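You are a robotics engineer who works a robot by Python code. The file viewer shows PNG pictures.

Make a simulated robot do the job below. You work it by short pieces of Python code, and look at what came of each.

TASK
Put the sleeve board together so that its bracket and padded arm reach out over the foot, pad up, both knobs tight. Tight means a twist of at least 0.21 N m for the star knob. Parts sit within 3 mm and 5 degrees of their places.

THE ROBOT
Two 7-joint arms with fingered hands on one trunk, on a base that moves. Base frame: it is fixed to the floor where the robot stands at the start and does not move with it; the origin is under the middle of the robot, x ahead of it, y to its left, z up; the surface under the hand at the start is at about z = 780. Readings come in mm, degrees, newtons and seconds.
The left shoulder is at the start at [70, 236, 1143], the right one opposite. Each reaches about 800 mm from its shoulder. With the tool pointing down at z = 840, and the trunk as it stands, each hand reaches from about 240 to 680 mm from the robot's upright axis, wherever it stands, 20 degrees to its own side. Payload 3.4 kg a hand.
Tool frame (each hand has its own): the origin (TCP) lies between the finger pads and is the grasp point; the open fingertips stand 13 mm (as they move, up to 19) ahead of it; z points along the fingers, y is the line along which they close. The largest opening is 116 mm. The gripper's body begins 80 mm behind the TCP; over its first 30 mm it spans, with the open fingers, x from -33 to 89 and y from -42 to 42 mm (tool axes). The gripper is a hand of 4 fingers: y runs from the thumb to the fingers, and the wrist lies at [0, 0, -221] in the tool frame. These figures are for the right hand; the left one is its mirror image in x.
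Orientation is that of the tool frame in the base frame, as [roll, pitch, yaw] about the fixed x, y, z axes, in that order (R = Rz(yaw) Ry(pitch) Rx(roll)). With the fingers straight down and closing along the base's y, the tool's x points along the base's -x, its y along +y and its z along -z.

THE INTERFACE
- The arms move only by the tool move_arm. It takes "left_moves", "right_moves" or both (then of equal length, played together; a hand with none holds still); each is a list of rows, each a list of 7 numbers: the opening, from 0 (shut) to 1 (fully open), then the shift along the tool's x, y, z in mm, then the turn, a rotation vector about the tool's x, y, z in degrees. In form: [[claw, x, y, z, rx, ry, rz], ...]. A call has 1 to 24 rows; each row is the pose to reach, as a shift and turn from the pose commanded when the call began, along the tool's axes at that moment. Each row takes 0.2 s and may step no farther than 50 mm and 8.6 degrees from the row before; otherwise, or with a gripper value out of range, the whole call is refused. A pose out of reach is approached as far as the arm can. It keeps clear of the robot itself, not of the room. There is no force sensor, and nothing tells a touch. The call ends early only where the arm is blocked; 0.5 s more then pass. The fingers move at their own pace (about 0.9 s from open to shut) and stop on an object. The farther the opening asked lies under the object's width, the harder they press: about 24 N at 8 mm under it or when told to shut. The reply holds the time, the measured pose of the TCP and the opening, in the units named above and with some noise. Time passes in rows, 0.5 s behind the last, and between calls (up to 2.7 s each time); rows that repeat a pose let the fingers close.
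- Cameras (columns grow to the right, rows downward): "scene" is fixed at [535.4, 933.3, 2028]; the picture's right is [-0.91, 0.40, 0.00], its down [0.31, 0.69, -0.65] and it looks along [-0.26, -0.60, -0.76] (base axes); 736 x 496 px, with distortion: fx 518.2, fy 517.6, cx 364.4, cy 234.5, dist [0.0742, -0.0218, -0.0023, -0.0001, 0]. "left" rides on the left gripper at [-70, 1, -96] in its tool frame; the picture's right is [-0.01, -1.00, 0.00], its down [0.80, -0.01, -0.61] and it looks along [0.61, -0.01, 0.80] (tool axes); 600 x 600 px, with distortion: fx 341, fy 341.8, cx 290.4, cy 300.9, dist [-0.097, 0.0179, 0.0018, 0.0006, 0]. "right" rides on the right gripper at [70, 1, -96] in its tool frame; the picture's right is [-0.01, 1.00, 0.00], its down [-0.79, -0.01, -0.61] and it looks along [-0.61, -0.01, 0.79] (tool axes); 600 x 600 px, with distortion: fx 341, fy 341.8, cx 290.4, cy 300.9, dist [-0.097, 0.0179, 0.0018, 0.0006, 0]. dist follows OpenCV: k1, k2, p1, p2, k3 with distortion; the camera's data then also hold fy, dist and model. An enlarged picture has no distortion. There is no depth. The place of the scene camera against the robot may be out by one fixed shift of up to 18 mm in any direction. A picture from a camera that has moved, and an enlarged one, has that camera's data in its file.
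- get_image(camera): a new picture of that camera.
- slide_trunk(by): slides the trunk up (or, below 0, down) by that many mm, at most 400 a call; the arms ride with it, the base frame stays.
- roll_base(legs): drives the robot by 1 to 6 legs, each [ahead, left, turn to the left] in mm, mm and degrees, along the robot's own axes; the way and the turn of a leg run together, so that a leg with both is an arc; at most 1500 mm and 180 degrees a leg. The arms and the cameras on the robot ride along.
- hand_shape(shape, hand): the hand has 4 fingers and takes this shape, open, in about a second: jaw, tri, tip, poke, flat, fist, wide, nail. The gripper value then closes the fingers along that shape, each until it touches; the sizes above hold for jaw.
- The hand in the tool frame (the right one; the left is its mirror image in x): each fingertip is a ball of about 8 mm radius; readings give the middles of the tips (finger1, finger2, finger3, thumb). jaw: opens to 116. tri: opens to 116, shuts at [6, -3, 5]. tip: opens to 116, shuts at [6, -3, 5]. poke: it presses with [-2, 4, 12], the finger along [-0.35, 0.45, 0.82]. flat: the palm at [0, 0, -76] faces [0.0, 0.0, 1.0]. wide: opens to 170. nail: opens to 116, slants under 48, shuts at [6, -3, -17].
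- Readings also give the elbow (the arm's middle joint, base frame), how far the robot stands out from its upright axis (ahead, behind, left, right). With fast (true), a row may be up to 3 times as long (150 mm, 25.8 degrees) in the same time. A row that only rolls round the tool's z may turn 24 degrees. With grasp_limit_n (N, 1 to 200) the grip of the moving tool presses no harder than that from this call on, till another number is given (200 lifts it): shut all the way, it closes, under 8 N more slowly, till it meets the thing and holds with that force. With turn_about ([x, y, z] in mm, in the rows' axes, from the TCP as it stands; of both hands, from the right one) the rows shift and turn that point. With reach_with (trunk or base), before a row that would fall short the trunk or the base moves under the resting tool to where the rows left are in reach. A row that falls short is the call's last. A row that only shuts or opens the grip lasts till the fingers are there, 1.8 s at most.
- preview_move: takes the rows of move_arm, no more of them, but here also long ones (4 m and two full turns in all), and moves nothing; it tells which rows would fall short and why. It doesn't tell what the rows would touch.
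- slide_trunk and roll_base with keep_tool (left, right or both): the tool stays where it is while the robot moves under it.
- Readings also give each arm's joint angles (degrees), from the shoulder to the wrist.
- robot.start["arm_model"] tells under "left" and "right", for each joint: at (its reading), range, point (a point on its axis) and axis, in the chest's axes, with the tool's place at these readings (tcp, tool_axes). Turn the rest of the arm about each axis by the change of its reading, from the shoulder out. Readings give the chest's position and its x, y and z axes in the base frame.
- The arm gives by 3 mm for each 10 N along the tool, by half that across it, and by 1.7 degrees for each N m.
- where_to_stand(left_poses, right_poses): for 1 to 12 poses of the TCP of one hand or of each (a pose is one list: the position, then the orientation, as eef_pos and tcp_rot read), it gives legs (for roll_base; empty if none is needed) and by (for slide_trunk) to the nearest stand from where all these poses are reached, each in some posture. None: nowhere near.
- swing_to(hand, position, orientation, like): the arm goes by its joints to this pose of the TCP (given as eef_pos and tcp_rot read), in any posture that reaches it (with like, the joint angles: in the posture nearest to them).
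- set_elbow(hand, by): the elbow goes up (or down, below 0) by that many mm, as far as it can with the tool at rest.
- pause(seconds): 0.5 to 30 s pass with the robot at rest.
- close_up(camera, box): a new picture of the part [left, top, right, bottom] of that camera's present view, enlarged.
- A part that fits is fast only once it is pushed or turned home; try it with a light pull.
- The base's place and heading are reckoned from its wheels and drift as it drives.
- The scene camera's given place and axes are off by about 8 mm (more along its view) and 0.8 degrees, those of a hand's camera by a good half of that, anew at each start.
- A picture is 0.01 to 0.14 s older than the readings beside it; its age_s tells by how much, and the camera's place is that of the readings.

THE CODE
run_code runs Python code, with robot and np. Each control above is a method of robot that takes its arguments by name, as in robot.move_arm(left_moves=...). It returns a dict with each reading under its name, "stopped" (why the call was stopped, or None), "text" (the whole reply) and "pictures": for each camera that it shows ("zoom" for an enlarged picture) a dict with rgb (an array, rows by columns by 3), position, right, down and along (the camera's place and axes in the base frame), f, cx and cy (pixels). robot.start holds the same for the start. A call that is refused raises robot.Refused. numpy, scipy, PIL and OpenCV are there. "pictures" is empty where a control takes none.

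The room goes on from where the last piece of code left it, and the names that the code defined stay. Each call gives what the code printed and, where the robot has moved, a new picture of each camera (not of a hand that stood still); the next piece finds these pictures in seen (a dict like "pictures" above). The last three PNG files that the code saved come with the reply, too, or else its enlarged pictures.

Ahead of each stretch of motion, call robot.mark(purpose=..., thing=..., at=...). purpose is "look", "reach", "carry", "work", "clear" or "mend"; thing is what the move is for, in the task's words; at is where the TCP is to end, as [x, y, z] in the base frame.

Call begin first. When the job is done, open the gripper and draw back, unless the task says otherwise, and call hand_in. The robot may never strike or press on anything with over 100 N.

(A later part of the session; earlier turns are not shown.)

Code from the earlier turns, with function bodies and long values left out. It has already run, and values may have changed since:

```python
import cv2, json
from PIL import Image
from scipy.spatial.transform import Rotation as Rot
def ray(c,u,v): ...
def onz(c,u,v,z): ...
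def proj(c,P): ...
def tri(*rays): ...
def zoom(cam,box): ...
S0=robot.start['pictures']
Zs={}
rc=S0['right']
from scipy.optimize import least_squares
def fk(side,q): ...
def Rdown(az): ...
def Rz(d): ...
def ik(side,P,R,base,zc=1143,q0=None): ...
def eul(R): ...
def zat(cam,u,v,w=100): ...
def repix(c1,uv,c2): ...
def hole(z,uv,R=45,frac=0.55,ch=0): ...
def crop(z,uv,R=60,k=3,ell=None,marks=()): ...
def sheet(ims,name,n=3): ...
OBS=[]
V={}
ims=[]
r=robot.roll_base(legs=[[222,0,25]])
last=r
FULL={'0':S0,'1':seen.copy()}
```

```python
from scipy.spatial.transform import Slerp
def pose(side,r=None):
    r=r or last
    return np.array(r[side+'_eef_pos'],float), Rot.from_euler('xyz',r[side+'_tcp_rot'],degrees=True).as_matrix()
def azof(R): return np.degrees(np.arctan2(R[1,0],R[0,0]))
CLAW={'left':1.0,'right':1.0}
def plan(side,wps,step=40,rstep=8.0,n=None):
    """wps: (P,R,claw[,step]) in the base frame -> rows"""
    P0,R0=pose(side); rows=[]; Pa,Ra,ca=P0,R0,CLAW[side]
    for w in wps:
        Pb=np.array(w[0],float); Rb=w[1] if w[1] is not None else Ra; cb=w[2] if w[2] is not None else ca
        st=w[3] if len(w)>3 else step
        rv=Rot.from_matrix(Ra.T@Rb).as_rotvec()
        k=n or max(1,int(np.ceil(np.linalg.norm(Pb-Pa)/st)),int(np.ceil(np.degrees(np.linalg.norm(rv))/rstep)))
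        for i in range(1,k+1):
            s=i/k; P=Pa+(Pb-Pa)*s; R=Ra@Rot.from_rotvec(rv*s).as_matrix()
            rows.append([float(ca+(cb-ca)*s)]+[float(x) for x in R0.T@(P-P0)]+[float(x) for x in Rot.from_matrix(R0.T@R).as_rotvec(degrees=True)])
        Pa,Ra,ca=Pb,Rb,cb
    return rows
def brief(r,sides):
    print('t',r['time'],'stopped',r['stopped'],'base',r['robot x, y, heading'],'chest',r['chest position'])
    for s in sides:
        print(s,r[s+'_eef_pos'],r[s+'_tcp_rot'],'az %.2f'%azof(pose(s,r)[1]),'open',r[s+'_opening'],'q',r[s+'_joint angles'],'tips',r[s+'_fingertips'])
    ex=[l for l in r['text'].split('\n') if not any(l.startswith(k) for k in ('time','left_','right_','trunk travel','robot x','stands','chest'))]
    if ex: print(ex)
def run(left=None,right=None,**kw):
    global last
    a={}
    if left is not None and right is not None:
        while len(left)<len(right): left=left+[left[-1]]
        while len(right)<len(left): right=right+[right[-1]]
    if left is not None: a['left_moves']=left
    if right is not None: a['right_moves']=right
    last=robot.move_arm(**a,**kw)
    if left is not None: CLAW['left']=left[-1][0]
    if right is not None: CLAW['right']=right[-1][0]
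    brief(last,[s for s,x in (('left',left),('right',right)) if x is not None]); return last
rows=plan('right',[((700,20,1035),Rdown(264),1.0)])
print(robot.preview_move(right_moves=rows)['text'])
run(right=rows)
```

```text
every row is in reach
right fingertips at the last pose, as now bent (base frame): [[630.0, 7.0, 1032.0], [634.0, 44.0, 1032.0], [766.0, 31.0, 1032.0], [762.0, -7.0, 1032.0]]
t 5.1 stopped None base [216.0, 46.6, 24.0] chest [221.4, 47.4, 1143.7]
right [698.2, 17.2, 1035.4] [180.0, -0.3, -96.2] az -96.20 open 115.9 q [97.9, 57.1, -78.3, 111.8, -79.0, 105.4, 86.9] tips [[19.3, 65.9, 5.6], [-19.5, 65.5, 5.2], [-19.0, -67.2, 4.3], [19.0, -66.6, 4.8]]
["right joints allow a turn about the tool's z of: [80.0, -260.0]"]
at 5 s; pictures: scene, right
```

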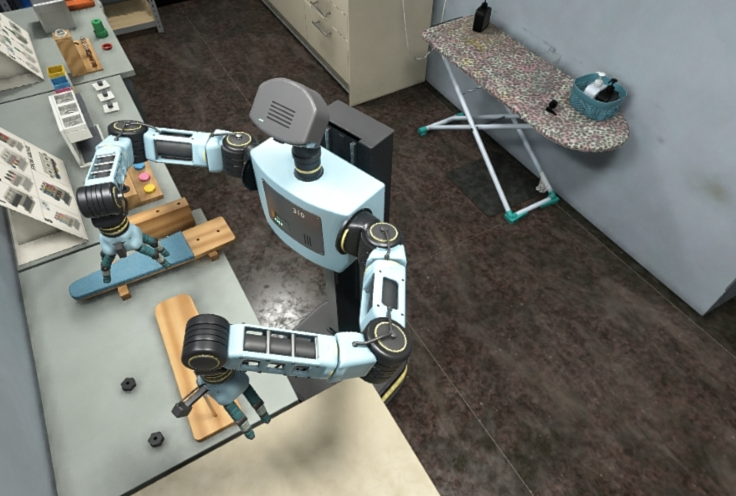

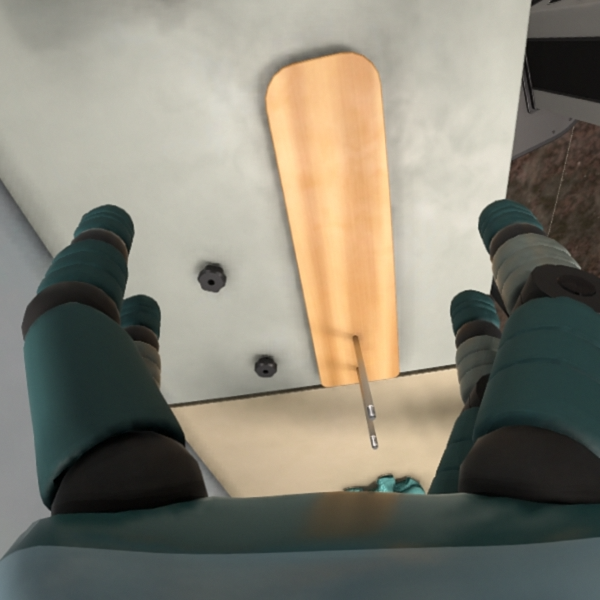

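```python
FULL['2']=seen.copy()
V['r2k1']=zat('right',212,277);V['r2k2']=zat('right',265,366);V['r2b']=zat('right',372,425);V['r2bb']=zat('right',358,355);V['r2fe']=zat('right',322,85,130)
V['l2b1']=zat('left',500,170);V['l2b2']=zat('left',445,140)
print(V['r1k1']['position'],FULL['1']['right']['position'],V['l1b1']['position'],V['l2b1']['position'],V['r2b']['position'],FULL['2']['right']['position'])
sheet([V[k]['rgb'] for k in ('r2k1','r2k2','r2b','r2bb')],'a.png',2)
sheet([V[k]['rgb'] for k in ('l2b1','l2b2')],'b.png',2)
```

```text
[ 676.8   94.5 1166.3] [ 676.8   94.5 1166.3] [ 640.7  502.9 1191. ] [ 641.1  503.5 1191.9] [ 689.8  -50.1 1132.9] [ 689.8  -50.1 1132.9]
at 5 s; pictures: a.png, b.png
```

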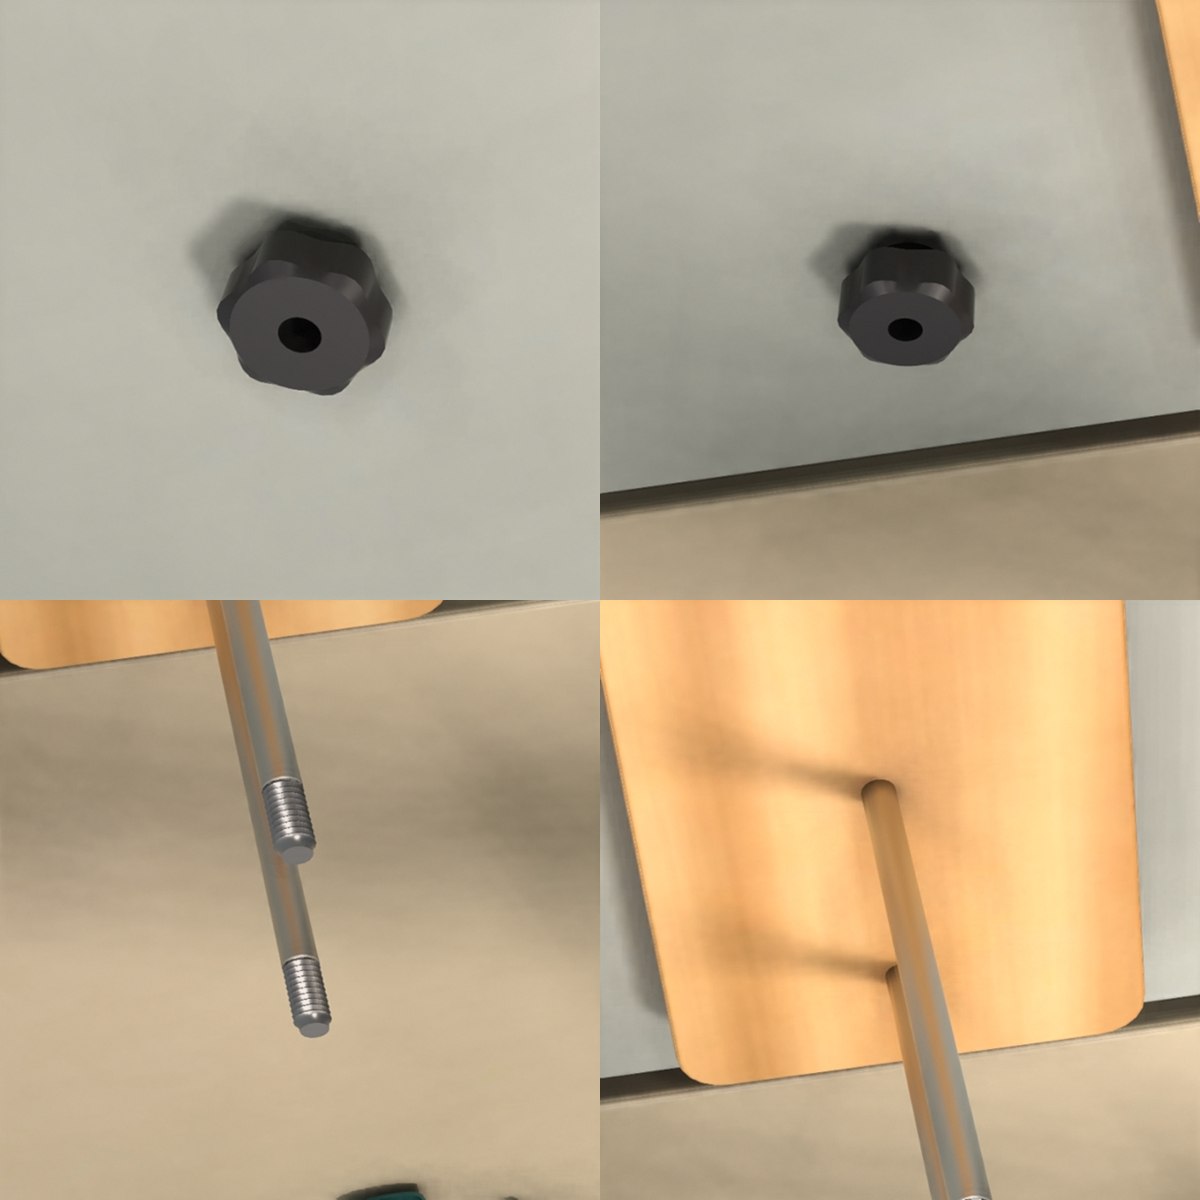

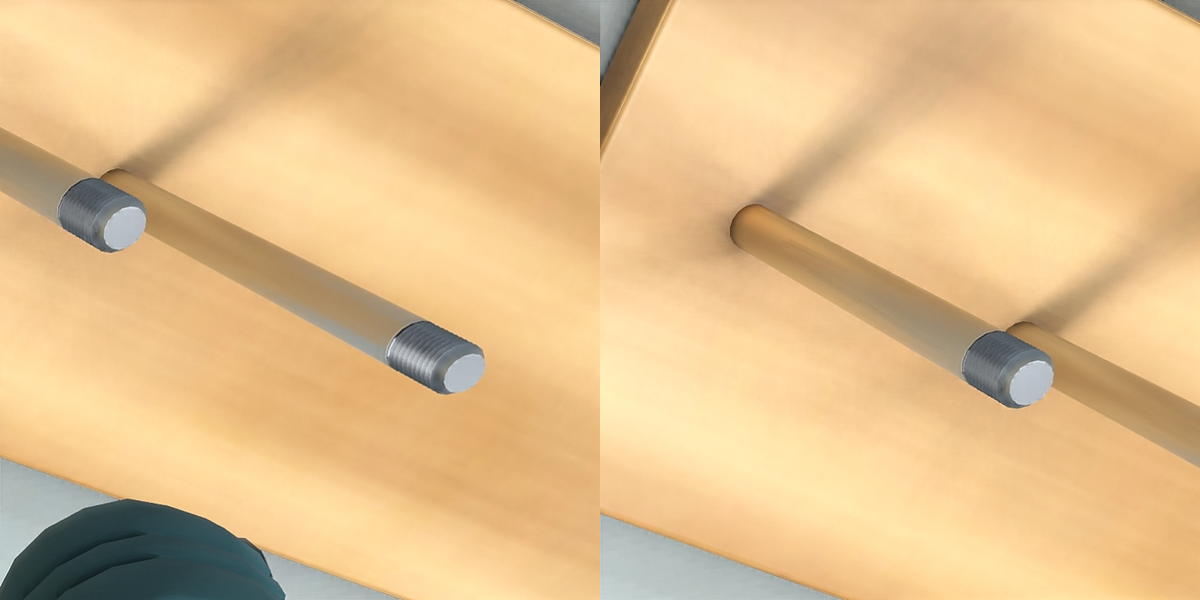

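```python
def blob(z,uv,R=40,tol=14):
    im=cv2.GaussianBlur(z['rgb'].astype(np.float32),(0,0),0.7)
    u,v=int(round(uv[0])),int(round(uv[1])); l,t=max(u-R,0),max(v-R,0); k=4
    s=cv2.resize(im[t:v+R,l:u+R],None,fx=k,fy=k,interpolation=cv2.INTER_CUBIC)
    ref=np.median(im[v-2:v+3,u-2:u+3].reshape(-1,3),0)
    m=(np.abs(s-ref).max(2)<tol).astype(np.uint8)
    m=cv2.morphologyEx(m,cv2.MORPH_OPEN,cv2.getStructuringElement(cv2.MORPH_ELLIPSE,(21,21)))
    n,lab=cv2.connectedComponents(m); m=(lab==lab[(v-t)*k,(u-l)*k]).astype(np.uint8)
    cs,_=cv2.findContours(m,cv2.RETR_EXTERNAL,cv2.CHAIN_APPROX_NONE); c=max(cs,key=len)
    (x,y),(a,b),ang=cv2.fitEllipse(c)
    return np.array([(x+.5)/k-.5+l,(y+.5)/k-.5+t]),(a/k,b/k,ang)
ims=[];NEW=[]
def add(n,k,uv,vid,how='hole',**kw):
    if how=='hole': c,e=hole(V[k],uv,**kw)
    elif how=='blob': c,e=blob(V[k],uv,**kw)
    else: c,e=np.array(uv,float),None
    ims.append(crop(V[k],c,40,3,e)); NEW.append((n,V[k]['cam'],V[k],c,vid)); print(n,k,c,None if e is None else np.array(e))
add('k1','r1k1',(300,320),'r1',R=38);add('k2','r1k2',(305,323),'r1',R=36)
add('k1','r2k1',(300,335),'r2',R=36);add('k2','r2k2',(305,329),'r2',R=27)
add('k1','s0k',(252,92),'s',R=17);add('k2','s0k',(419,420),'s',R=19)
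add('b1','r1b',(505,362),'r1','blob');add('b1','r2b',(298,254),'r2','blob',tol=9);add('b2','r2b',(314,429),'r2','blob',tol=9)
add('b1','l1b1',(466,378),'l1','blob',tol=20);add('b2','l1b2',(435,388),'l1','blob',tol=20)
add('b1','l2b1',(464,372),'l2','blob',tol=20);add('b2','l2b2',(432,383),'l2','blob',tol=20)
add('b1','s0foot',(274,85),'s','blob',tol=12);add('b2','s0foot',(323,214),'s','blob',tol=20)
add('a1','s1a',(592,225),'s',R=22);add('a2','s1a',(472,277),'s',R=22)
sheet(ims,'a.png',5)
```

```text
k1 r1k1 [300.4 319.9] [42.3 44.8 72.7]
k2 r1k2 [305.  323.4] [32.7 44.7 57.7]
k1 r2k1 [299.3 334.6] [ 34.1  43.8 106.9]
k2 r2k2 [304.9 329.3] [22.7 34.4 92.3]
k1 s0k [252.6  91.8] [16.8 23.1 54.7]
k2 s0k [418.7 419.4] [19.3 24.9 47.7]
b1 r1b [505.6 361.6] [32.1 55.  46.4]
b1 r2b [296.1 255.1] [17.3 31.1 79.6]
b2 r2b [314.1 429.6] [12.8 27.  83.7]
b1 l1b1 [466.3 378.1] [29.2 46.7 49.2]
b2 l1b2 [433.6 388.4] [34.2 49.6 43. ]
b1 l2b1 [464.3 372.6] [29.1 46.7 49.5]
b2 l2b2 [430.9 382.5] [34.5 48.9 44. ]
b1 s0foot [273.1  84.3] [10.4 11.6 46.7]
b2 s0foot [322.1 213.6] [11.6 14.6 50.6]
a1 s1a [591.6 225.1] [13.1 18.3 75.1]
a2 s1a [471.2 276.6] [13.4 18.9 72.9]
at 5 s; pictures: a.png
```

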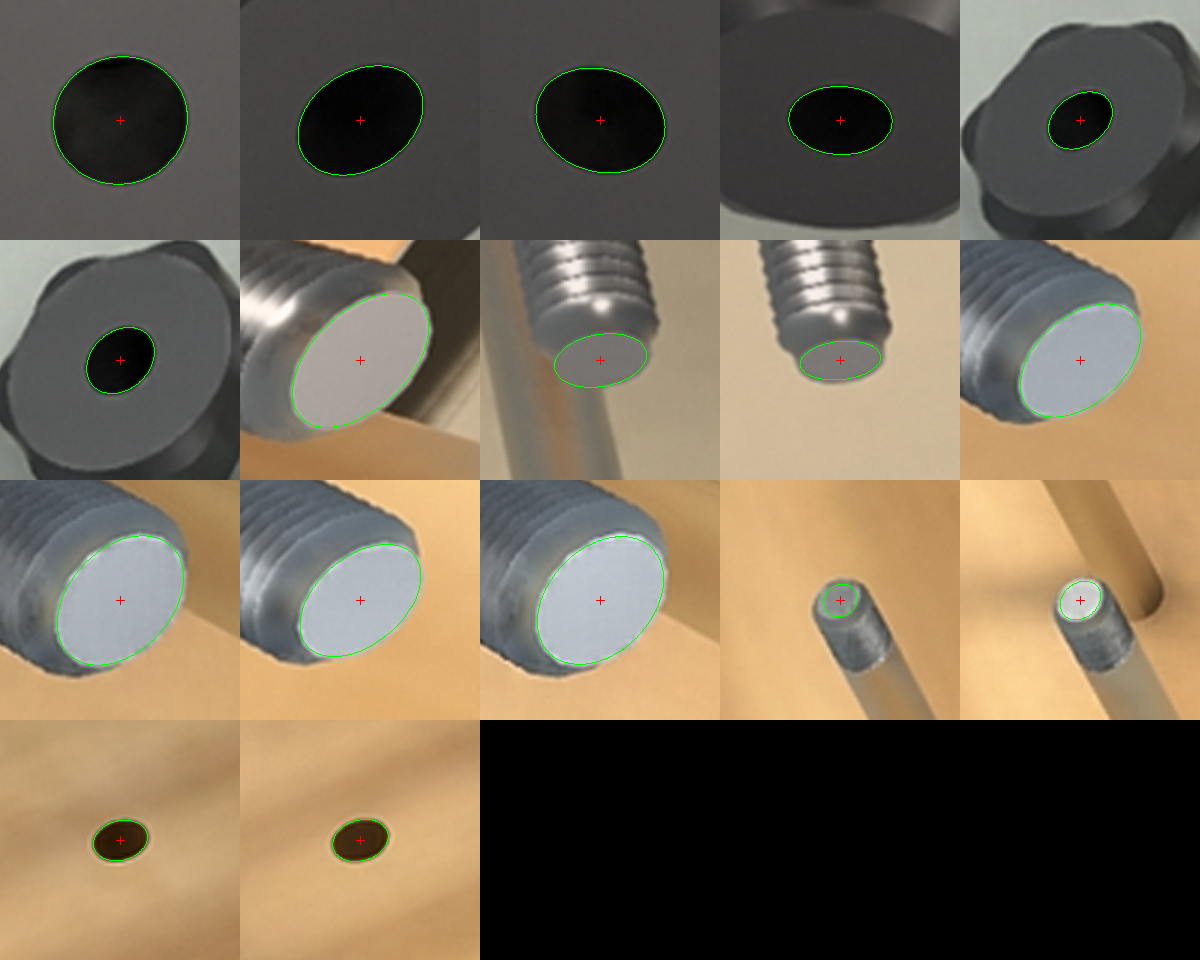

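```python
OBS+=NEW; NEW=[]; ims=[]
add('b1f','r1b',(93,243),'r1','pt');add('b1f','r2bb',(279,192),'r2','pt');add('b2f','l1b2',(153,230),'l1','pt');add('b2f','l2b2',(151,227),'l2','pt')
add('b1f','s0foot',(339,212),'s','pt');add('b2f','s0foot',(387.5,335.5),'s','pt')
sheet(ims,'a.png',3); OBS+=NEW; NEW=[]
EPOCH={'r0':0}; REFE=1; CUR=1
def camaxes(c):
    M=np.c_[c['right'],c['down'],c['along']]; U,_,Vt=np.linalg.svd(M); return U@Vt
def corr(c,mount,vp=np.zeros(6),ep=np.zeros(3)):
    A=camaxes(c); p=np.array(c['position'],float)+A@mount[:3]+vp[:3]
    A=Rot.from_rotvec(np.radians(vp[3:])).as_matrix()@A@Rot.from_rotvec(np.radians(mount[3:6])).as_matrix()
    Re=Rz(ep[2]); c0=np.array([600,100,0.]); p=Re@(p-c0)+c0+np.array([ep[0],ep[1],0]); A=Re@A
    d=dict(c); d.update(position=p,right=A[:,0],down=A[:,1],along=A[:,2],f=c['f']*(1+mount[6]/100))
    if 'fy' in c: d['fy']=c['fy']*(1+mount[6]/100)
    return d
PTS={'a1':(490,-205,825),'a2':(550,-197,825),'h1':(605,-311,880),'h2':(668,-304,880),'k1':(830,176,800),'k2':(790,340,800),'b1':(660,281,922),'b2':(654,345,922),'b1f':(660,281,798),'b2f':(654,345,798)}
def cons(P):
    r=[]
    for a,b in (('a1','a2'),('h1','h2'),('k1','k2'),('b1','b2'),('b1f','b2f')): r.append((P[a][2]-P[b][2])/0.2)
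    for a in ('b1','b2'): r+=list((P[a][:2]-P[a+'f'][:2])/0.2)
    D=[np.linalg.norm(P[a]-P[b]) for a,b in (('a1','a2'),('h1','h2'),('b1','b2'))]
    r+=[(D[0]-D[2])/0.1,(D[1]-D[2])/0.1]
    return r
SIG={}
def BA(verbose=True,vs=(0.35,0.07)):
    global MOUNT,VP,EP,PTS
    pn=sorted({o[0] for o in OBS}); vn=sorted({o[4] for o in OBS if o[4]!='s'}); en=sorted({EPOCH.get(v,1) for v in vn}-{REFE})
    cn=['scene','left','right']
    def un(x):
        M={c:x[7*i:7*i+7] for i,c in enumerate(cn)}; k=21
        W={v:x[k+6*i:k+6*i+6] for i,v in enumerate(vn)}; k+=6*len(vn); W['s']=np.zeros(6)
        E={e:x[k+3*i:k+3*i+3] for i,e in enumerate(en)}; k+=3*len(en); E[REFE]=np.zeros(3)
        P={p:x[k+3*i:k+3*i+3] for i,p in enumerate(pn)}
        return M,W,E,P
    def res(x,ret=False):
        M,W,E,P=un(x); r=[]; rr=[]
        for n,cam,c,uv,vid in OBS:
            cc=corr(c,M[cam],W[vid],E[EPOCH.get(vid,1)] if vid!='s' else np.zeros(3))
            e=proj(cc,P[n])-uv; s=SIG.get(n,1.0 if not n.endswith('f') else 2.0)*(0.6 if cam=='scene' else 1)
            r+=list(e/s); rr.append((n,vid,e))
        if ret: return rr
        r+=list(M['scene']/np.array([15,15,15,.6,.6,.6,.3]))
        for c in ('left','right'): r+=list(M[c]/np.array([2.5,2.5,3,.35,.35,.35,.3]))
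        for v in vn: r+=list(W[v]/np.array([vs[0]]*3+[vs[1]]*3))
        for e in en: r+=list(E[e]/np.array([8,8,.8]))
        return np.r_[r,cons(P)]
    x0=np.r_[np.zeros(21+6*len(vn)+3*len(en)),np.concatenate([np.array(PTS[p],float) for p in pn])]
    s=least_squares(res,x0,method='lm',x_scale='jac')
    MOUNT,VP,EP,P=un(s.x); PTS.update(P)
    C=np.linalg.inv(s.jac.T@s.jac); sM,_,_,sP=un(np.sqrt(np.diag(C)))
    if verbose:
        with np.printoptions(precision=2):
            print('cost',round(2*s.cost,1),'dof',len(s.fun)-len(x0))
            for c in cn: print(c,MOUNT[c],'+-',sM[c])
            print('ep',EP)
            for p in pn: print(p,P[p],'+-',sP[p])
            print('views',{v:VP[v] for v in vn})
            print('big',[(n,v,e) for n,v,e in res(s.x,True) if np.abs(e).max()>1.5])
BA()
```

```text
b1f r1b [ 93. 243.] None
b1f r2bb [279. 192.] None
b2f l1b2 [153. 230.] None
b2f l2b2 [151. 227.] None
b1f s0foot [339. 212.] None
b2f s0foot [387.5 335.5] None
cost 30.4 dof 37
scene [14.09 -5.93 -6.37  0.02  0.65  0.41  0.07] +- [4.53 4.16 6.78 0.15 0.18 0.19 0.29]
left [-0.6   4.19 -1.19  0.04 -0.    0.43 -0.1 ] +- [2.19 1.77 2.05 0.15 0.19 0.2  0.29]
right [-5.78 -1.79  4.26 -0.61  0.09  0.33 -0.1 ] +- [1.03 1.54 1.78 0.11 0.15 0.17 0.21]
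ep {0: array([-0.19, -4.33,  0.1 ]), 1: array([0., 0., 0.])}
a1 [ 489.19 -216.1   813.98] +- [2.08 3.21 2.99]
a2 [ 552.96 -207.24  813.98] +- [1.88 3.04 2.99]
b1 [644.66 280.86 921.09] +- [1.3  1.46 2.41]
b1f [644.72 280.8  795.72] +- [1.3  1.46 2.91]
b2 [639.1  344.98 921.1 ] +- [1.4  1.64 2.41]
b2f [639.1  344.95 795.73] +- [1.43 1.66 2.92]
h1 [ 572.26 -325.43  868.04] +- [2.13 3.79 3.13]
h2 [ 636.3  -318.95  868.04] +- [2.01 3.67 3.12]
k1 [816.   169.96 792.76] +- [0.9  0.99 2.91]
k2 [777.33 337.2  792.76] +- [1.23 1.6  2.9 ]
views {'l1': array([ 0.22,  0.08,  0.04, -0.  , -0.04,  0.02]), 'l2': array([-0.27, -0.1 ,  0.02, -0.01,  0.04, -0.04]), 'r0': array([-0.  , -0.01,  0.04, -0.01, -0.  , -0.  ]), 'r1': array([-0.04, -0.03, -0.25, -0.  ,  0.01,  0.04]), 'r2': array([ 0.1 ,  0.04,  0.14,  0.03,  0.01, -0.05])}
big []
at 5 s; pictures: a.png
```

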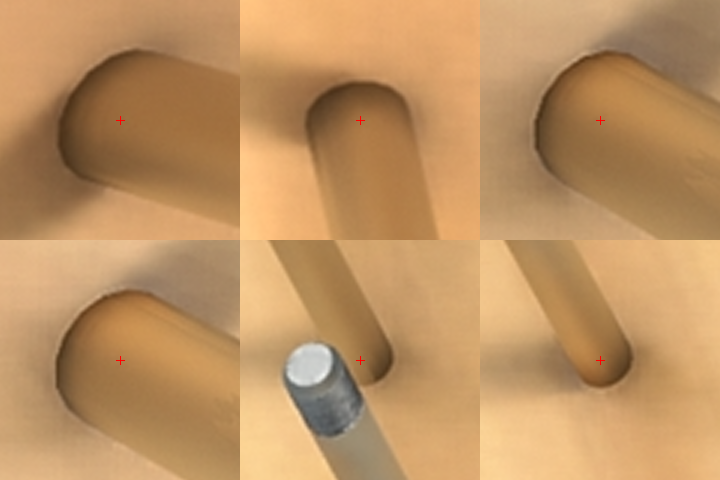

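```python
def C(z,vid=None):
    cam=z['cam']; 
    if cam=='scene': return corr(z,MOUNT['scene'])
    return corr(z,MOUNT[cam],VP.get(vid,np.zeros(6)),EP[EPOCH.get(vid,CUR)])
def frame(p1,p2):
    ex=np.array(p2)-np.array(p1); ex[2]=0; ex/=np.linalg.norm(ex); return np.array(p1),np.c_[ex,np.cross([0,0,1],ex),[0,0,1]]
def onplane(c,uv,p,n):
    o,d=ray(c,*uv); return o+d*((p-o)@n)/(d@n)
o,F=frame(PTS['h1'],PTS['h2']); cb=C(V['s0br']); print(azof(F))
for uv in ((501,73),(524,120),(81,231),(101,277)): print('top',F.T@(onz(cb,*uv,o[2])-o))
for uv in ((107,295),(350,323)): print('side',F.T@(onplane(cb,uv,o+F[:,1]*17,F[:,1])-o))
ca=C(V['s1a']); print('side',F.T@(onplane(ca,(460,190),o+F[:,1]*17,F[:,1])-o))
oa,Fa=frame(PTS['a1'],PTS['a2']); print(azof(Fa))
S0['right']['cam']='right'; c0=C(S0['right'],'r0')
for uv in ((157,88),(276,63),(196,219),(296,204)): print('arm wood',Fa.T@(onz(c0,*uv,oa[2])-oa))
for uv in ((197,220),(298,205),(245,335),(304,320),(272,393),(308,390),(290,401)): print('pad',Fa.T@(onz(c0,*uv,oa[2]+10)-oa))
for uv in ((303,135),(305,160),(326,319),(327,339),(233,350),(176,180)): print('rests',Fa.T@(onz(c0,*uv,oa[2]-15)-oa))
print('gap', Fa.T@(o+F@np.array([0,17,0])-oa), Fa.T@(o+F@np.array([170,17,0])-oa))
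```

```text
5.78192560531065
top [-24.8 -18.5   0. ]
top [-24.5  20.7   0. ]
top [190.8 -15.4   0. ]
top [189.5  20.6   0. ]
side [191.3  17.  -16.1]
side [ 93.2  17.  -96. ]
side [-24.9  17.  -97.8]
7.910656605905164
arm wood [-33.9 -53.3   0. ]
arm wood [-34.7  55.9   0. ]
arm wood [ 96.2 -56.3   0. ]
arm wood [96.6 54.7  0. ]
pad [ 93.5 -52.   10. ]
pad [94. 57. 10.]
pad [265.9 -39.5  10. ]
pad [251.4  43.4  10. ]
pad [397.1 -26.6  10. ]
pad [398.4  31.3  10. ]
pad [422.6  -1.3  10. ]
rests [ 31.6  71.3 -15. ]
rests [ 56.4  70.1 -15. ]
rests [276.1  72.4 -15. ]
rests [315.4  70.5 -15. ]
rests [316.7 -73.  -15. ]
rests [ 54.8 -69.4 -15. ]
gap [  67.9 -102.7   54.1] [ 237.7 -109.    54.1]
at 5 s; pictures: none, as the robot has not moved
```

```python
G=o+F@np.array([55,0,0.])
robot.mark(purpose="reach", thing="bracket", at=[float(G[0]),float(G[1]),float(G[2]-22)])
rows=plan('right',[((G[0]+8,G[1]+50,990),Rdown(-8),0.75),((G[0],G[1],935),Rdown(azof(F)),0.65,25)])
print(len(rows),robot.preview_move(right_moves=rows)['text'])
run(right=rows)
```

```text
15 every row is in reach
right fingertips at the last pose, as now bent (base frame): [[654.0, -382.0, 929.0], [616.0, -386.0, 929.0], [602.0, -254.0, 929.0], [640.0, -251.0, 930.0]]
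t 9.3 stopped None base [216.0, 46.6, 24.0] chest [220.0, 47.0, 1142.3]
right [628.1, -317.5, 934.3] [-179.4, -0.1, 5.9] az 5.90 open 74.5 q [90.0, 129.1, -87.0, 128.0, -87.7, 92.0, -72.8] tips [[18.8, 45.9, 4.5], [-19.3, 46.0, 4.8], [-19.4, -46.1, 5.6], [19.1, -45.0, 5.1]]
["right joints allow a turn about the tool's z of: [240.0, -100.0]"]
at 9 s; pictures: scene, right
```

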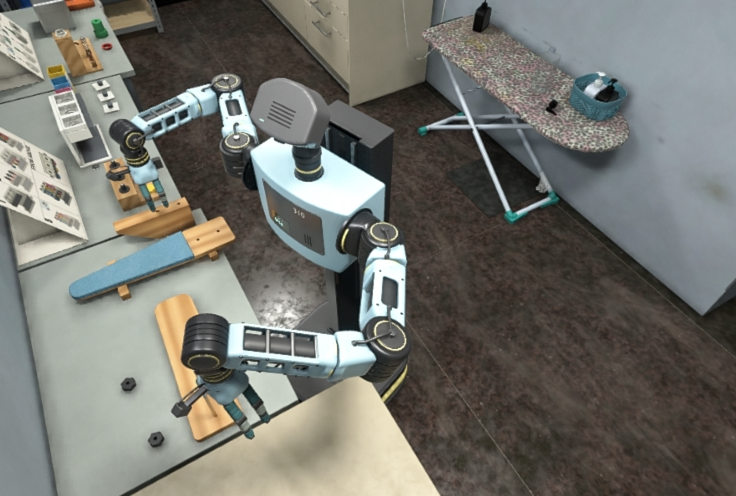

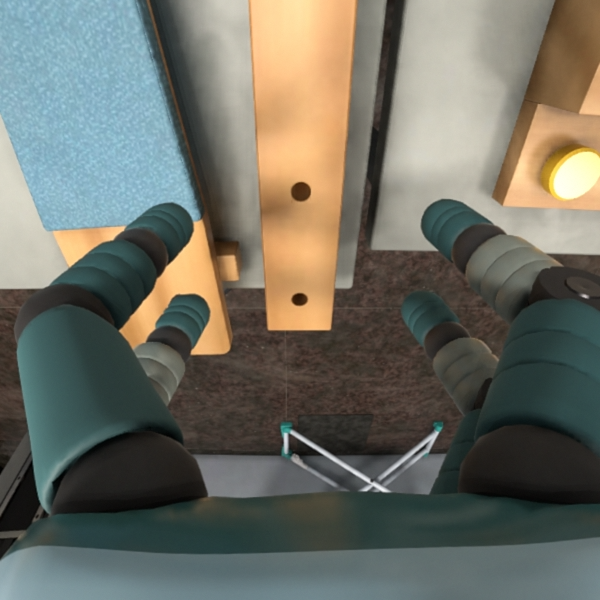

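```python
FULL['3']=seen.copy(); ims=[]; NEW=[]
V['r3h2']=zat('right',301,191);V['r3h1']=zat('right',300,299);V['s3f']=zat('scene',155,200,123)
add('h2','r3h2',(300,300),'r3',R=100);add('h1','r3h1',(300,300),'r3',R=80)
OBS+=NEW;NEW=[]
BA()
sheet([V['r3h2']['rgb'],V['r3h1']['rgb']],'a.png',2)
Pt,Rt=pose('right')
c=C(V['s3f']); im=V['s3f']['rgb'].copy()
for t in last['right_fingertips']: cv2.drawMarker(im,tuple(int(x) for x in proj(c,Pt+Rt@np.array(t))),(255,0,0),0,10,1)
Image.fromarray(im).save('b.png')
seen['right']['cam']='right'; c=C(seen['right'],'r3'); im=seen['right']['rgb'].copy()
for t in last['right_fingertips']:
    Q=Pt+Rt@np.array(t); uv=proj(c,Q); cv2.circle(im,tuple(int(x) for x in uv),int(341*8/((Q-c['position'])@c['along'])),(255,0,0),1)
Image.fromarray(im).save('c.png')
for h in ('h1','h2'): print(h,Rt.T@(PTS[h]-Pt))
```

```text
h2 r3h2 [297.8 309.3] [115.3 119.3  58.4]
h1 r3h1 [297.2 302.4] [76.4 96.1 88. ]
cost 33.7 dof 41
scene [13.48 -7.31 -1.62 -0.1   0.58  0.4   0.14] +- [4.45 4.01 5.79 0.12 0.16 0.17 0.28]
left [ 0.45  3.96 -0.82  0.07 -0.02  0.4  -0.08] +- [1.97 1.75 2.03 0.15 0.17 0.19 0.29]
right [-5.51 -0.85  4.45 -0.58  0.08  0.32 -0.01] +- [0.8  1.42 1.73 0.11 0.14 0.16 0.19]
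ep {0: array([ 0.95, -0.51,  0.11]), 1: array([0., 0., 0.])}
a1 [ 490.95 -211.71  816.11] +- [0.94 1.47 2.61]
a2 [ 554.36 -202.89  816.11] +- [0.8  1.14 2.59]
b1 [645.14 281.1  921.68] +- [1.2  1.24 2.32]
b1f [645.21 281.05 796.52] +- [1.21 1.25 2.72]
b2 [639.59 344.87 921.67] +- [1.33 1.43 2.33]
b2f [639.61 344.85 796.53] +- [1.36 1.44 2.74]
h1 [ 573.55 -320.21  869.82] +- [0.92 0.83 2.27]
h2 [ 637.25 -313.92  869.82] +- [0.83 0.78 2.29]
k1 [816.14 170.56 793.44] +- [0.87 0.88 2.73]
k2 [777.5  337.26 793.5 ] +- [1.22 1.45 2.72]
views {'l1': array([ 0.22,  0.07,  0.04,  0.  , -0.04,  0.02]), 'l2': array([-0.27, -0.1 ,  0.02, -0.01,  0.04, -0.04]), 'r0': array([ 0.  , -0.  ,  0.03, -0.  , -0.  ,  0.  ]), 'r1': array([-0.16,  0.02, -0.34,  0.  ,  0.03,  0.06]), 'r2': array([ 0.26,  0.07,  0.19,  0.04, -0.01, -0.08]), 'r3': array([-0.05, -0.07,  0.06, -0.01,  0.01,  0.  ])}
big [('b1f', 's', array([ 1.71, -0.16]))]
h1 [-54.7  -2.2  64.4]
h2 [ 9.4 -1.9 64.5]
at 9 s; pictures: a.png, b.png, c.png
```

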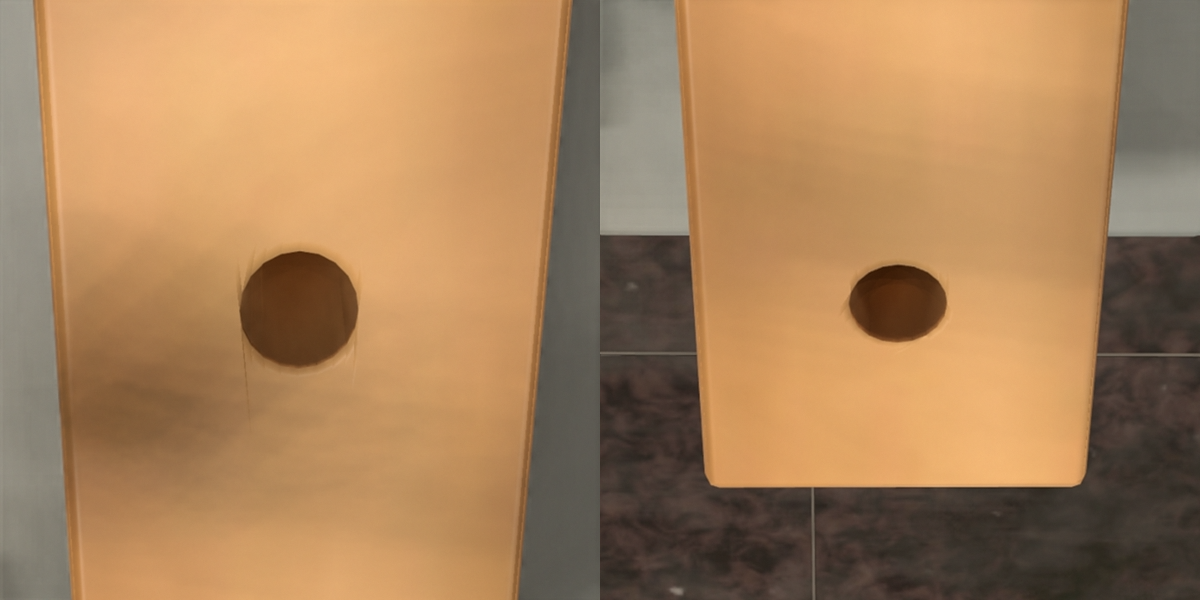

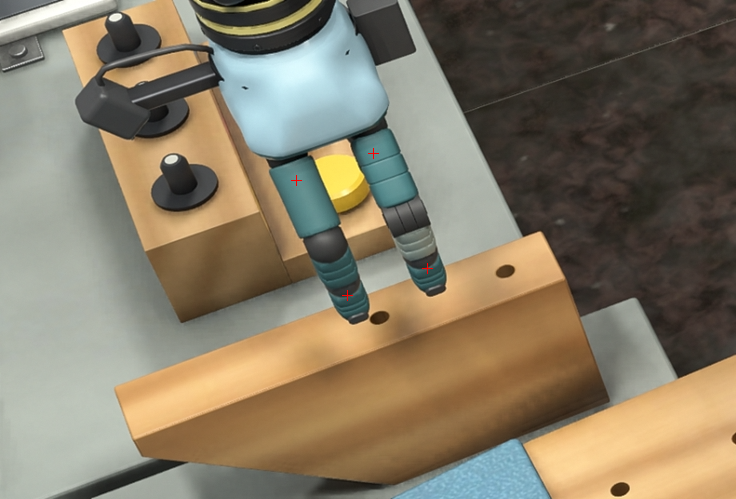

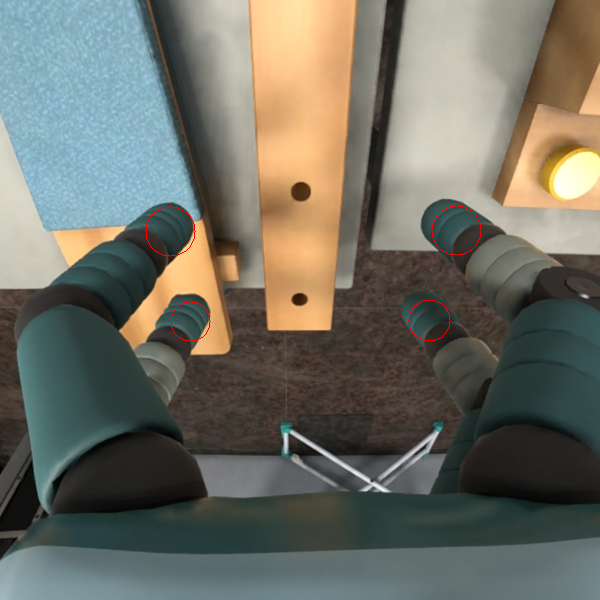

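```python
o,F=frame(PTS['h1'],PTS['h2'])
print('hole dia',119.3/V['r3h2']['f']*((PTS['h2']-C(V['r3h2'],'r3')['position'])@V['r3h2']['along']),96.1/V['r3h1']['f']*((PTS['h1']-C(V['r3h1'],'r3')['position'])@V['r3h1']['along']))
G=o+F@np.array([55,-0.6,-24.])
rows=plan('right',[(G+[0,0,25],Rdown(azof(F)),0.52,25),(G,None,0.48,13)])
rows+=[[0.0]+rows[-1][1:]]
run(right=rows)
```

```text
hole dia 9.659978610512734 9.355603996475773
t 12.0 stopped None base [216.0, 46.6, 24.0] chest [220.0, 47.5, 1140.3]
right [628.6, -316.9, 844.4] [179.9, -0.1, 6.0] az 6.00 open 36.5 q [85.3, 126.4, -101.8, 126.5, -97.4, 75.6, -71.0] tips [[19.2, 24.9, 3.7], [-18.6, 24.8, 4.6], [-19.2, -25.0, 3.2], [19.1, -24.8, 5.0]]
["right joints allow a turn about the tool's z of: [240.0, -100.0]"]
at 12 s; pictures: scene, right
```

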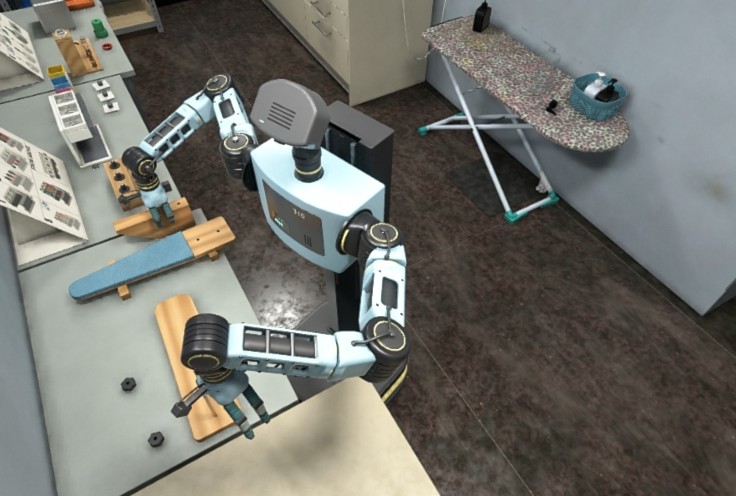

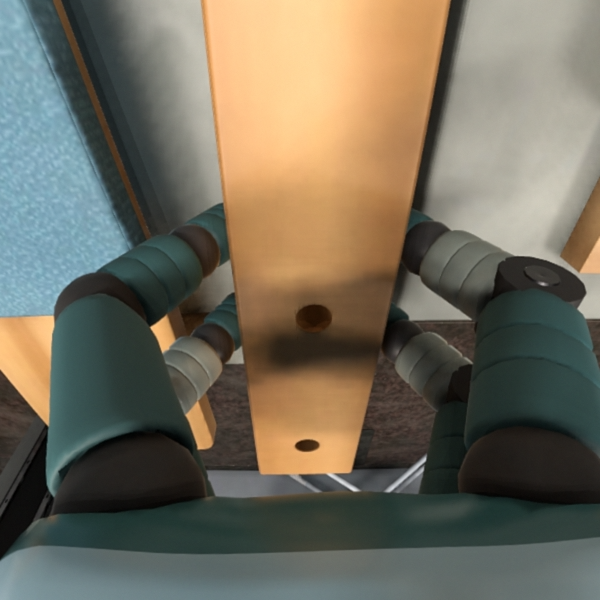

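```python
FULL['4']=seen.copy(); ims=[]; NEW=[]; RD={'4':last}
V['r4h2']=zat('right',314,318);V['r4h1']=zat('right',307,446,120);V['s4f']=zat('scene',155,215,123); V['r4top']=zat('right',325,100,280)
def ell_plane(z,cc,c,e,zpl):
    # back-project the fitted ellipse on a level plane: true centre and diameter
    t=np.linspace(0,2*np.pi,60,endpoint=False); a=np.radians(e[2])
    pts=c+np.outer(np.cos(t)*e[0]/2,[np.cos(a),np.sin(a)])+np.outer(np.sin(t)*e[1]/2,[-np.sin(a),np.cos(a)])
    Q=np.array([onz(cc,*p,zpl) for p in pts])
    A=np.c_[2*Q[:,:2],np.ones(len(Q))]; s=np.linalg.lstsq(A,(Q[:,:2]**2).sum(1),rcond=None)[0]
    return np.r_[s[:2],zpl],2*np.sqrt(s[2]+s[0]**2+s[1]**2)
for k,h,R_,fr in (('r4h2','h2',150,0.55),('r4h1','h1',95,0.55)):
    c,e=hole(V[k],(300,300),R=R_,frac=fr); ims.append(crop(V[k],c,150,2,e))
    cc=C(V[k]); P,d=ell_plane(V[k],cc,c,e,PTS[h][2]); print(h,c,e,P,d,PTS[h],proj(cc,P))
sheet(ims,'a.png',2)
cs=C(V['s4f'])
im=V['s4f']['rgb'].copy()
for h in ('h1','h2'): cv2.drawMarker(im,tuple(int(round(x)) for x in proj(cs,PTS[h])),(0,255,255),0,10,1)
for uv in ((501,73),(524,120),(81,231),(101,277),(107,295),(350,323)): cv2.drawMarker(im,tuple(int(round(x)) for x in repix(V['s0br'],uv,V['s4f'])),(255,0,0),0,10,1)
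Image.fromarray(im).save('b.png')
```

```text
h2 [301.1 218.8] (2.9253599643707275, 21.67080307006836, 88.4659652709961) [ 643.3 -315.3  869.8] 0.6658582854611691 [ 637.3 -313.9  869.8] [301.1 218.8]
h1 [298.5 289.2] (61.3076286315918, 116.65111541748047, 86.92997741699219) [ 574.3 -321.9  869.8] 9.358172661901573 [ 573.5 -320.2  869.8] [298.4 289.9]
at 12 s; pictures: a.png, b.png
```

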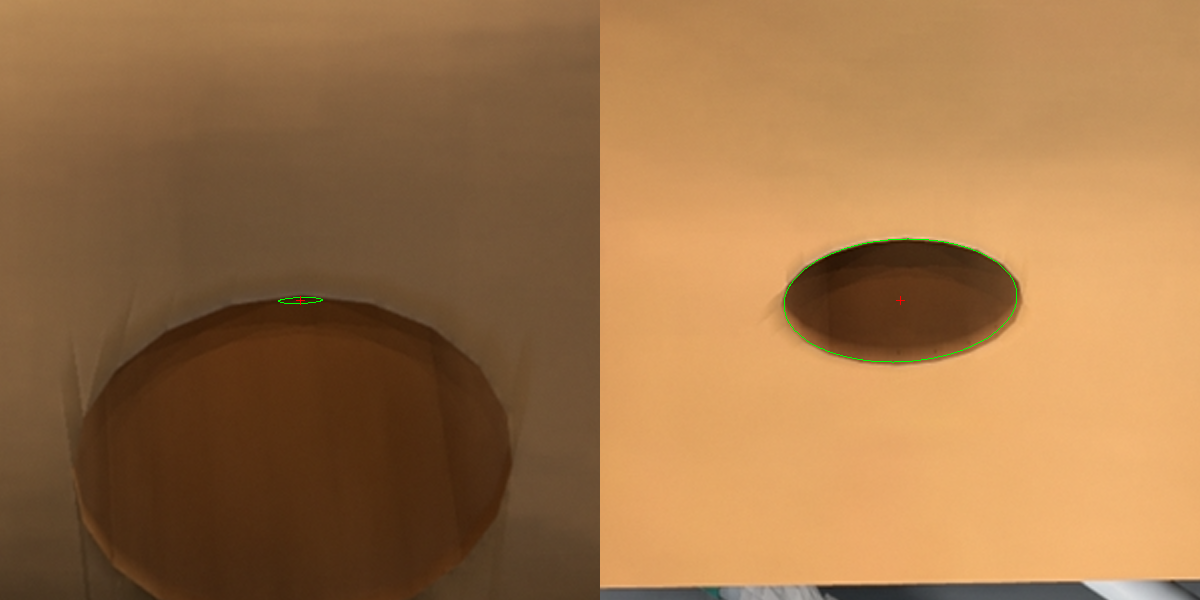

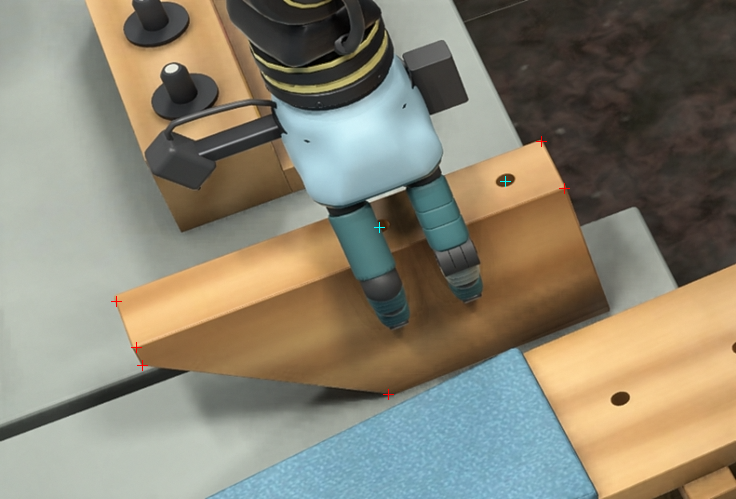

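```python
from scipy.ndimage import map_coordinates, gaussian_filter
def projN(c,P):
    Q=np.asarray(P,float)-c['position']; d=Q@c['along']
    x=Q@c['right']/d; y=Q@c['down']/d
    if c.get('dist') is not None:
        k1,k2,p1,p2,k3=c['dist']; r2=x*x+y*y; s=1+k1*r2+k2*r2*r2+k3*r2**3
        x,y=x*s+2*p1*x*y+p2*(r2+2*x*x), y*s+p1*(r2+2*y*y)+2*p2*x*y
    return np.c_[c['f']*x+c['cx'], c.get('fy',c['f'])*y+c['cy']]
def circ(c,r,n=40,a0=0,a1=360):
    t=np.radians(np.linspace(a0,a1,n,endpoint=False)); return np.array(c)+r*np.c_[np.cos(t),np.sin(t),0*t], np.c_[-np.sin(t),np.cos(t),0*t]
def seg(a,b,n=30):
    a,b=np.array(a,float),np.array(b,float); s=np.linspace(0,1,n)[:,None]; return a+(b-a)*s, np.tile((b-a)/np.linalg.norm(b-a),(n,1))
def edges(c,P,T,w=12,sign=0,ch=None,sm=1.2,ming=1.0):
    """find edge points near the projection of P (tangents T); returns idx, points, normals"""
    key='_g%s_%s'%(ch,sm)
    if key not in c: 
        im=c['rgb'].astype(np.float32); c[key]=gaussian_filter(im,(sm,sm,0))
    im=c[key]; uv=projN(c,P); t=projN(c,P+T*0.05)-uv; t/=np.linalg.norm(t,axis=1)[:,None]; n=np.c_[-t[:,1],t[:,0]]
    H,W=im.shape[:2]; s=np.arange(-w,w+.01,.25); I=[];E=[]
    for i in range(len(P)):
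        q=uv[i]+s[:,None]*n[i]
        if q.min()<2 or q[:,0].max()>W-3 or q[:,1].max()>H-3: continue
        pr=np.array([np.mean([map_coordinates(im[...,k],(q+a*t[i])[:,::-1].T,order=1) for a in (-2,0,2)],0) for k in range(3)])
        g=np.gradient(gaussian_filter(pr,(0,2)),axis=1)*4
        if ch is None: m=np.linalg.norm(g,axis=0)
        else:
            m=np.array(ch)@g if not np.isscalar(ch) else g[ch]; m=np.abs(m) if sign==0 else sign*m
        j=int(np.argmax(m))
        if j<2 or j>len(s)-3 or m[j]<ming: continue
        I.append(i);E.append(q[j])
    I=np.array(I,int); return I,np.array(E).reshape(-1,2),n[I]
def fitmodel(model,x0,items,prior=None,iters=(1,.5,.3),show=None,verbose=True):
    """model(x)->{name:(P,T)} in the base frame; items: (camera, name, kwargs)"""
    x=np.array(x0,float)
    for sc_ in iters:
        M=model(x); D=[]
        for c,nm,kw in items:
            kw=dict(kw); kw['w']=max(3,kw.get('w',12)*sc_); sg=kw.pop('sig',1.0)
            I,E,N=edges(c,*M[nm],**kw)
            if len(I): D.append((c,nm,I,E,N,sg))
        def res(x,parts=False):
            M=model(x); r=[((projN(c,M[nm][0][I])-E)*N).sum(1)/sg for c,nm,I,E,N,sg in D]
            if parts: return r
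            return np.concatenate(r+([prior(x)] if prior else []))
        s=least_squares(res,x,loss='soft_l1',f_scale=1.0,x_scale='jac'); x=s.x
    if verbose: print([(d[1],len(r),round(float(np.median(r*d[5])),1),round(float(np.std(r*d[5])),1)) for d,r in zip(D,res(x,True))])
    if show:
        ims={}; M=model(x)
        for c,nm,I,E,N,sg in D:
            im=ims.setdefault(id(c['rgb']),c['rgb'].copy())
            for p in E: cv2.circle(im,tuple(int(round(v)) for v in p),2,(255,0,0),1)
            for p in projN(c,M[nm][0]): 
                if np.abs(p).max()<5000: cv2.circle(im,tuple(int(round(v)) for v in p),1,(0,255,0),-1)
        L=[cv2.copyMakeBorder(i,0,max(0,600-i.shape[0]),0,max(0,736-i.shape[1]),0) if any(j.shape!=(600,600,3) for j in ims.values()) else i for i in ims.values()]
        sheet(L,show,min(len(L),2))
    return x
def T6(x): return np.array(x[:3]), Rot.from_euler('xyz',x[3:6],degrees=True).as_matrix()
BD=dict(D=64.0,r=4.75,hw=19.0,e=-25.0,H=95.0)
def brloc(D,r,hw,e,H):
    return {'h1':circ((0,0,0),r),'h2':circ((D,0,0),r),'eL':seg((-20,hw,-.3),(150,hw,-.3),90),'eR':seg((-20,-hw,-.3),(150,-hw,-.3),90),'end':seg((e,-hw+3,-.3),(e,hw-3,-.3),25),
            'bend':seg((e,-hw+3,-H),(e,hw-3,-H),25),'vL':seg((e,hw,-5),(e,hw,-H+5),30),'vR':seg((e,-hw,-5),(e,-hw,-H+5),30),'bL':seg((-20,hw,-H),(85,hw,-H),40),'bR':seg((-20,-hw,-H),(85,-hw,-H),40)}
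def place(loc,x):
    t,R=T6(x); return {k:(P@R.T+t,T@R.T) for k,(P,T) in loc.items()}
def brmodel(x): return place(brloc(64.0,x[6],x[7],x[8],95),x)
def britems(ch1,ch2,ct):
    return [(ch1,'h1',dict(w=14,ch=2)),(ch2,'h2',dict(w=24,ch=2)),(ch1,'end',dict(w=14)),(ct,'eL',dict(w=8,ch=0)),(ct,'eR',dict(w=8,ch=0)),(ch1,'eL',dict(w=14,ch=0)),(ch1,'eR',dict(w=14,ch=0))]
x4=fitmodel(brmodel,[574.3,-321.9,869.8,0,0,5.8,4.7,19,-25],britems(C(V['r4h1']),C(V['r4h2']),C(V['r4top'])),iters=(1.5,1,.5,.3),show='a.png')
with np.printoptions(precision=2): print(x4)
c31,c32=C(V['r3h1'],'r3'),C(V['r3h2'],'r3')
x3=fitmodel(brmodel,[573.55,-320.2,869.8,0,0,5.7,4.7,19,-25],[(c31,'h1',dict(w=14,ch=2)),(c32,'h2',dict(w=14,ch=2)),(c31,'end',dict(w=14))]+[(c,e,dict(w=14,ch=0)) for c in (c31,c32) for e in ('eL','eR')],iters=(1.5,1,.5,.3),show='b.png')
with np.printoptions(precision=2): print(x3)
```

```text
[('h1', 40, 0.7, 0.8), ('h2', 37, -0.2, 1.5), ('end', 25, -0.0, 0.2), ('eL', 28, -0.5, 1.7), ('eR', 28, 0.0, 0.2), ('eL', 30, 0.2, 1.0), ('eR', 26, 0.2, 0.1)]
[ 575.   -321.81  870.3     0.33    0.28    5.39    4.78   19.78  -24.01]
[('h1', 40, 0.3, 0.5), ('h2', 40, -0.1, 0.4), ('end', 25, 0.0, 0.1), ('eL', 28, 0.2, 1.0), ('eR', 28, 0.0, 0.8), ('eL', 26, -0.2, 1.1), ('eR', 25, 0.0, 0.1)]
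[ 573.22 -320.22  869.58    0.25    0.47    5.55    4.76   19.9   -24.32]
at 12 s; pictures: a.png, b.png
```

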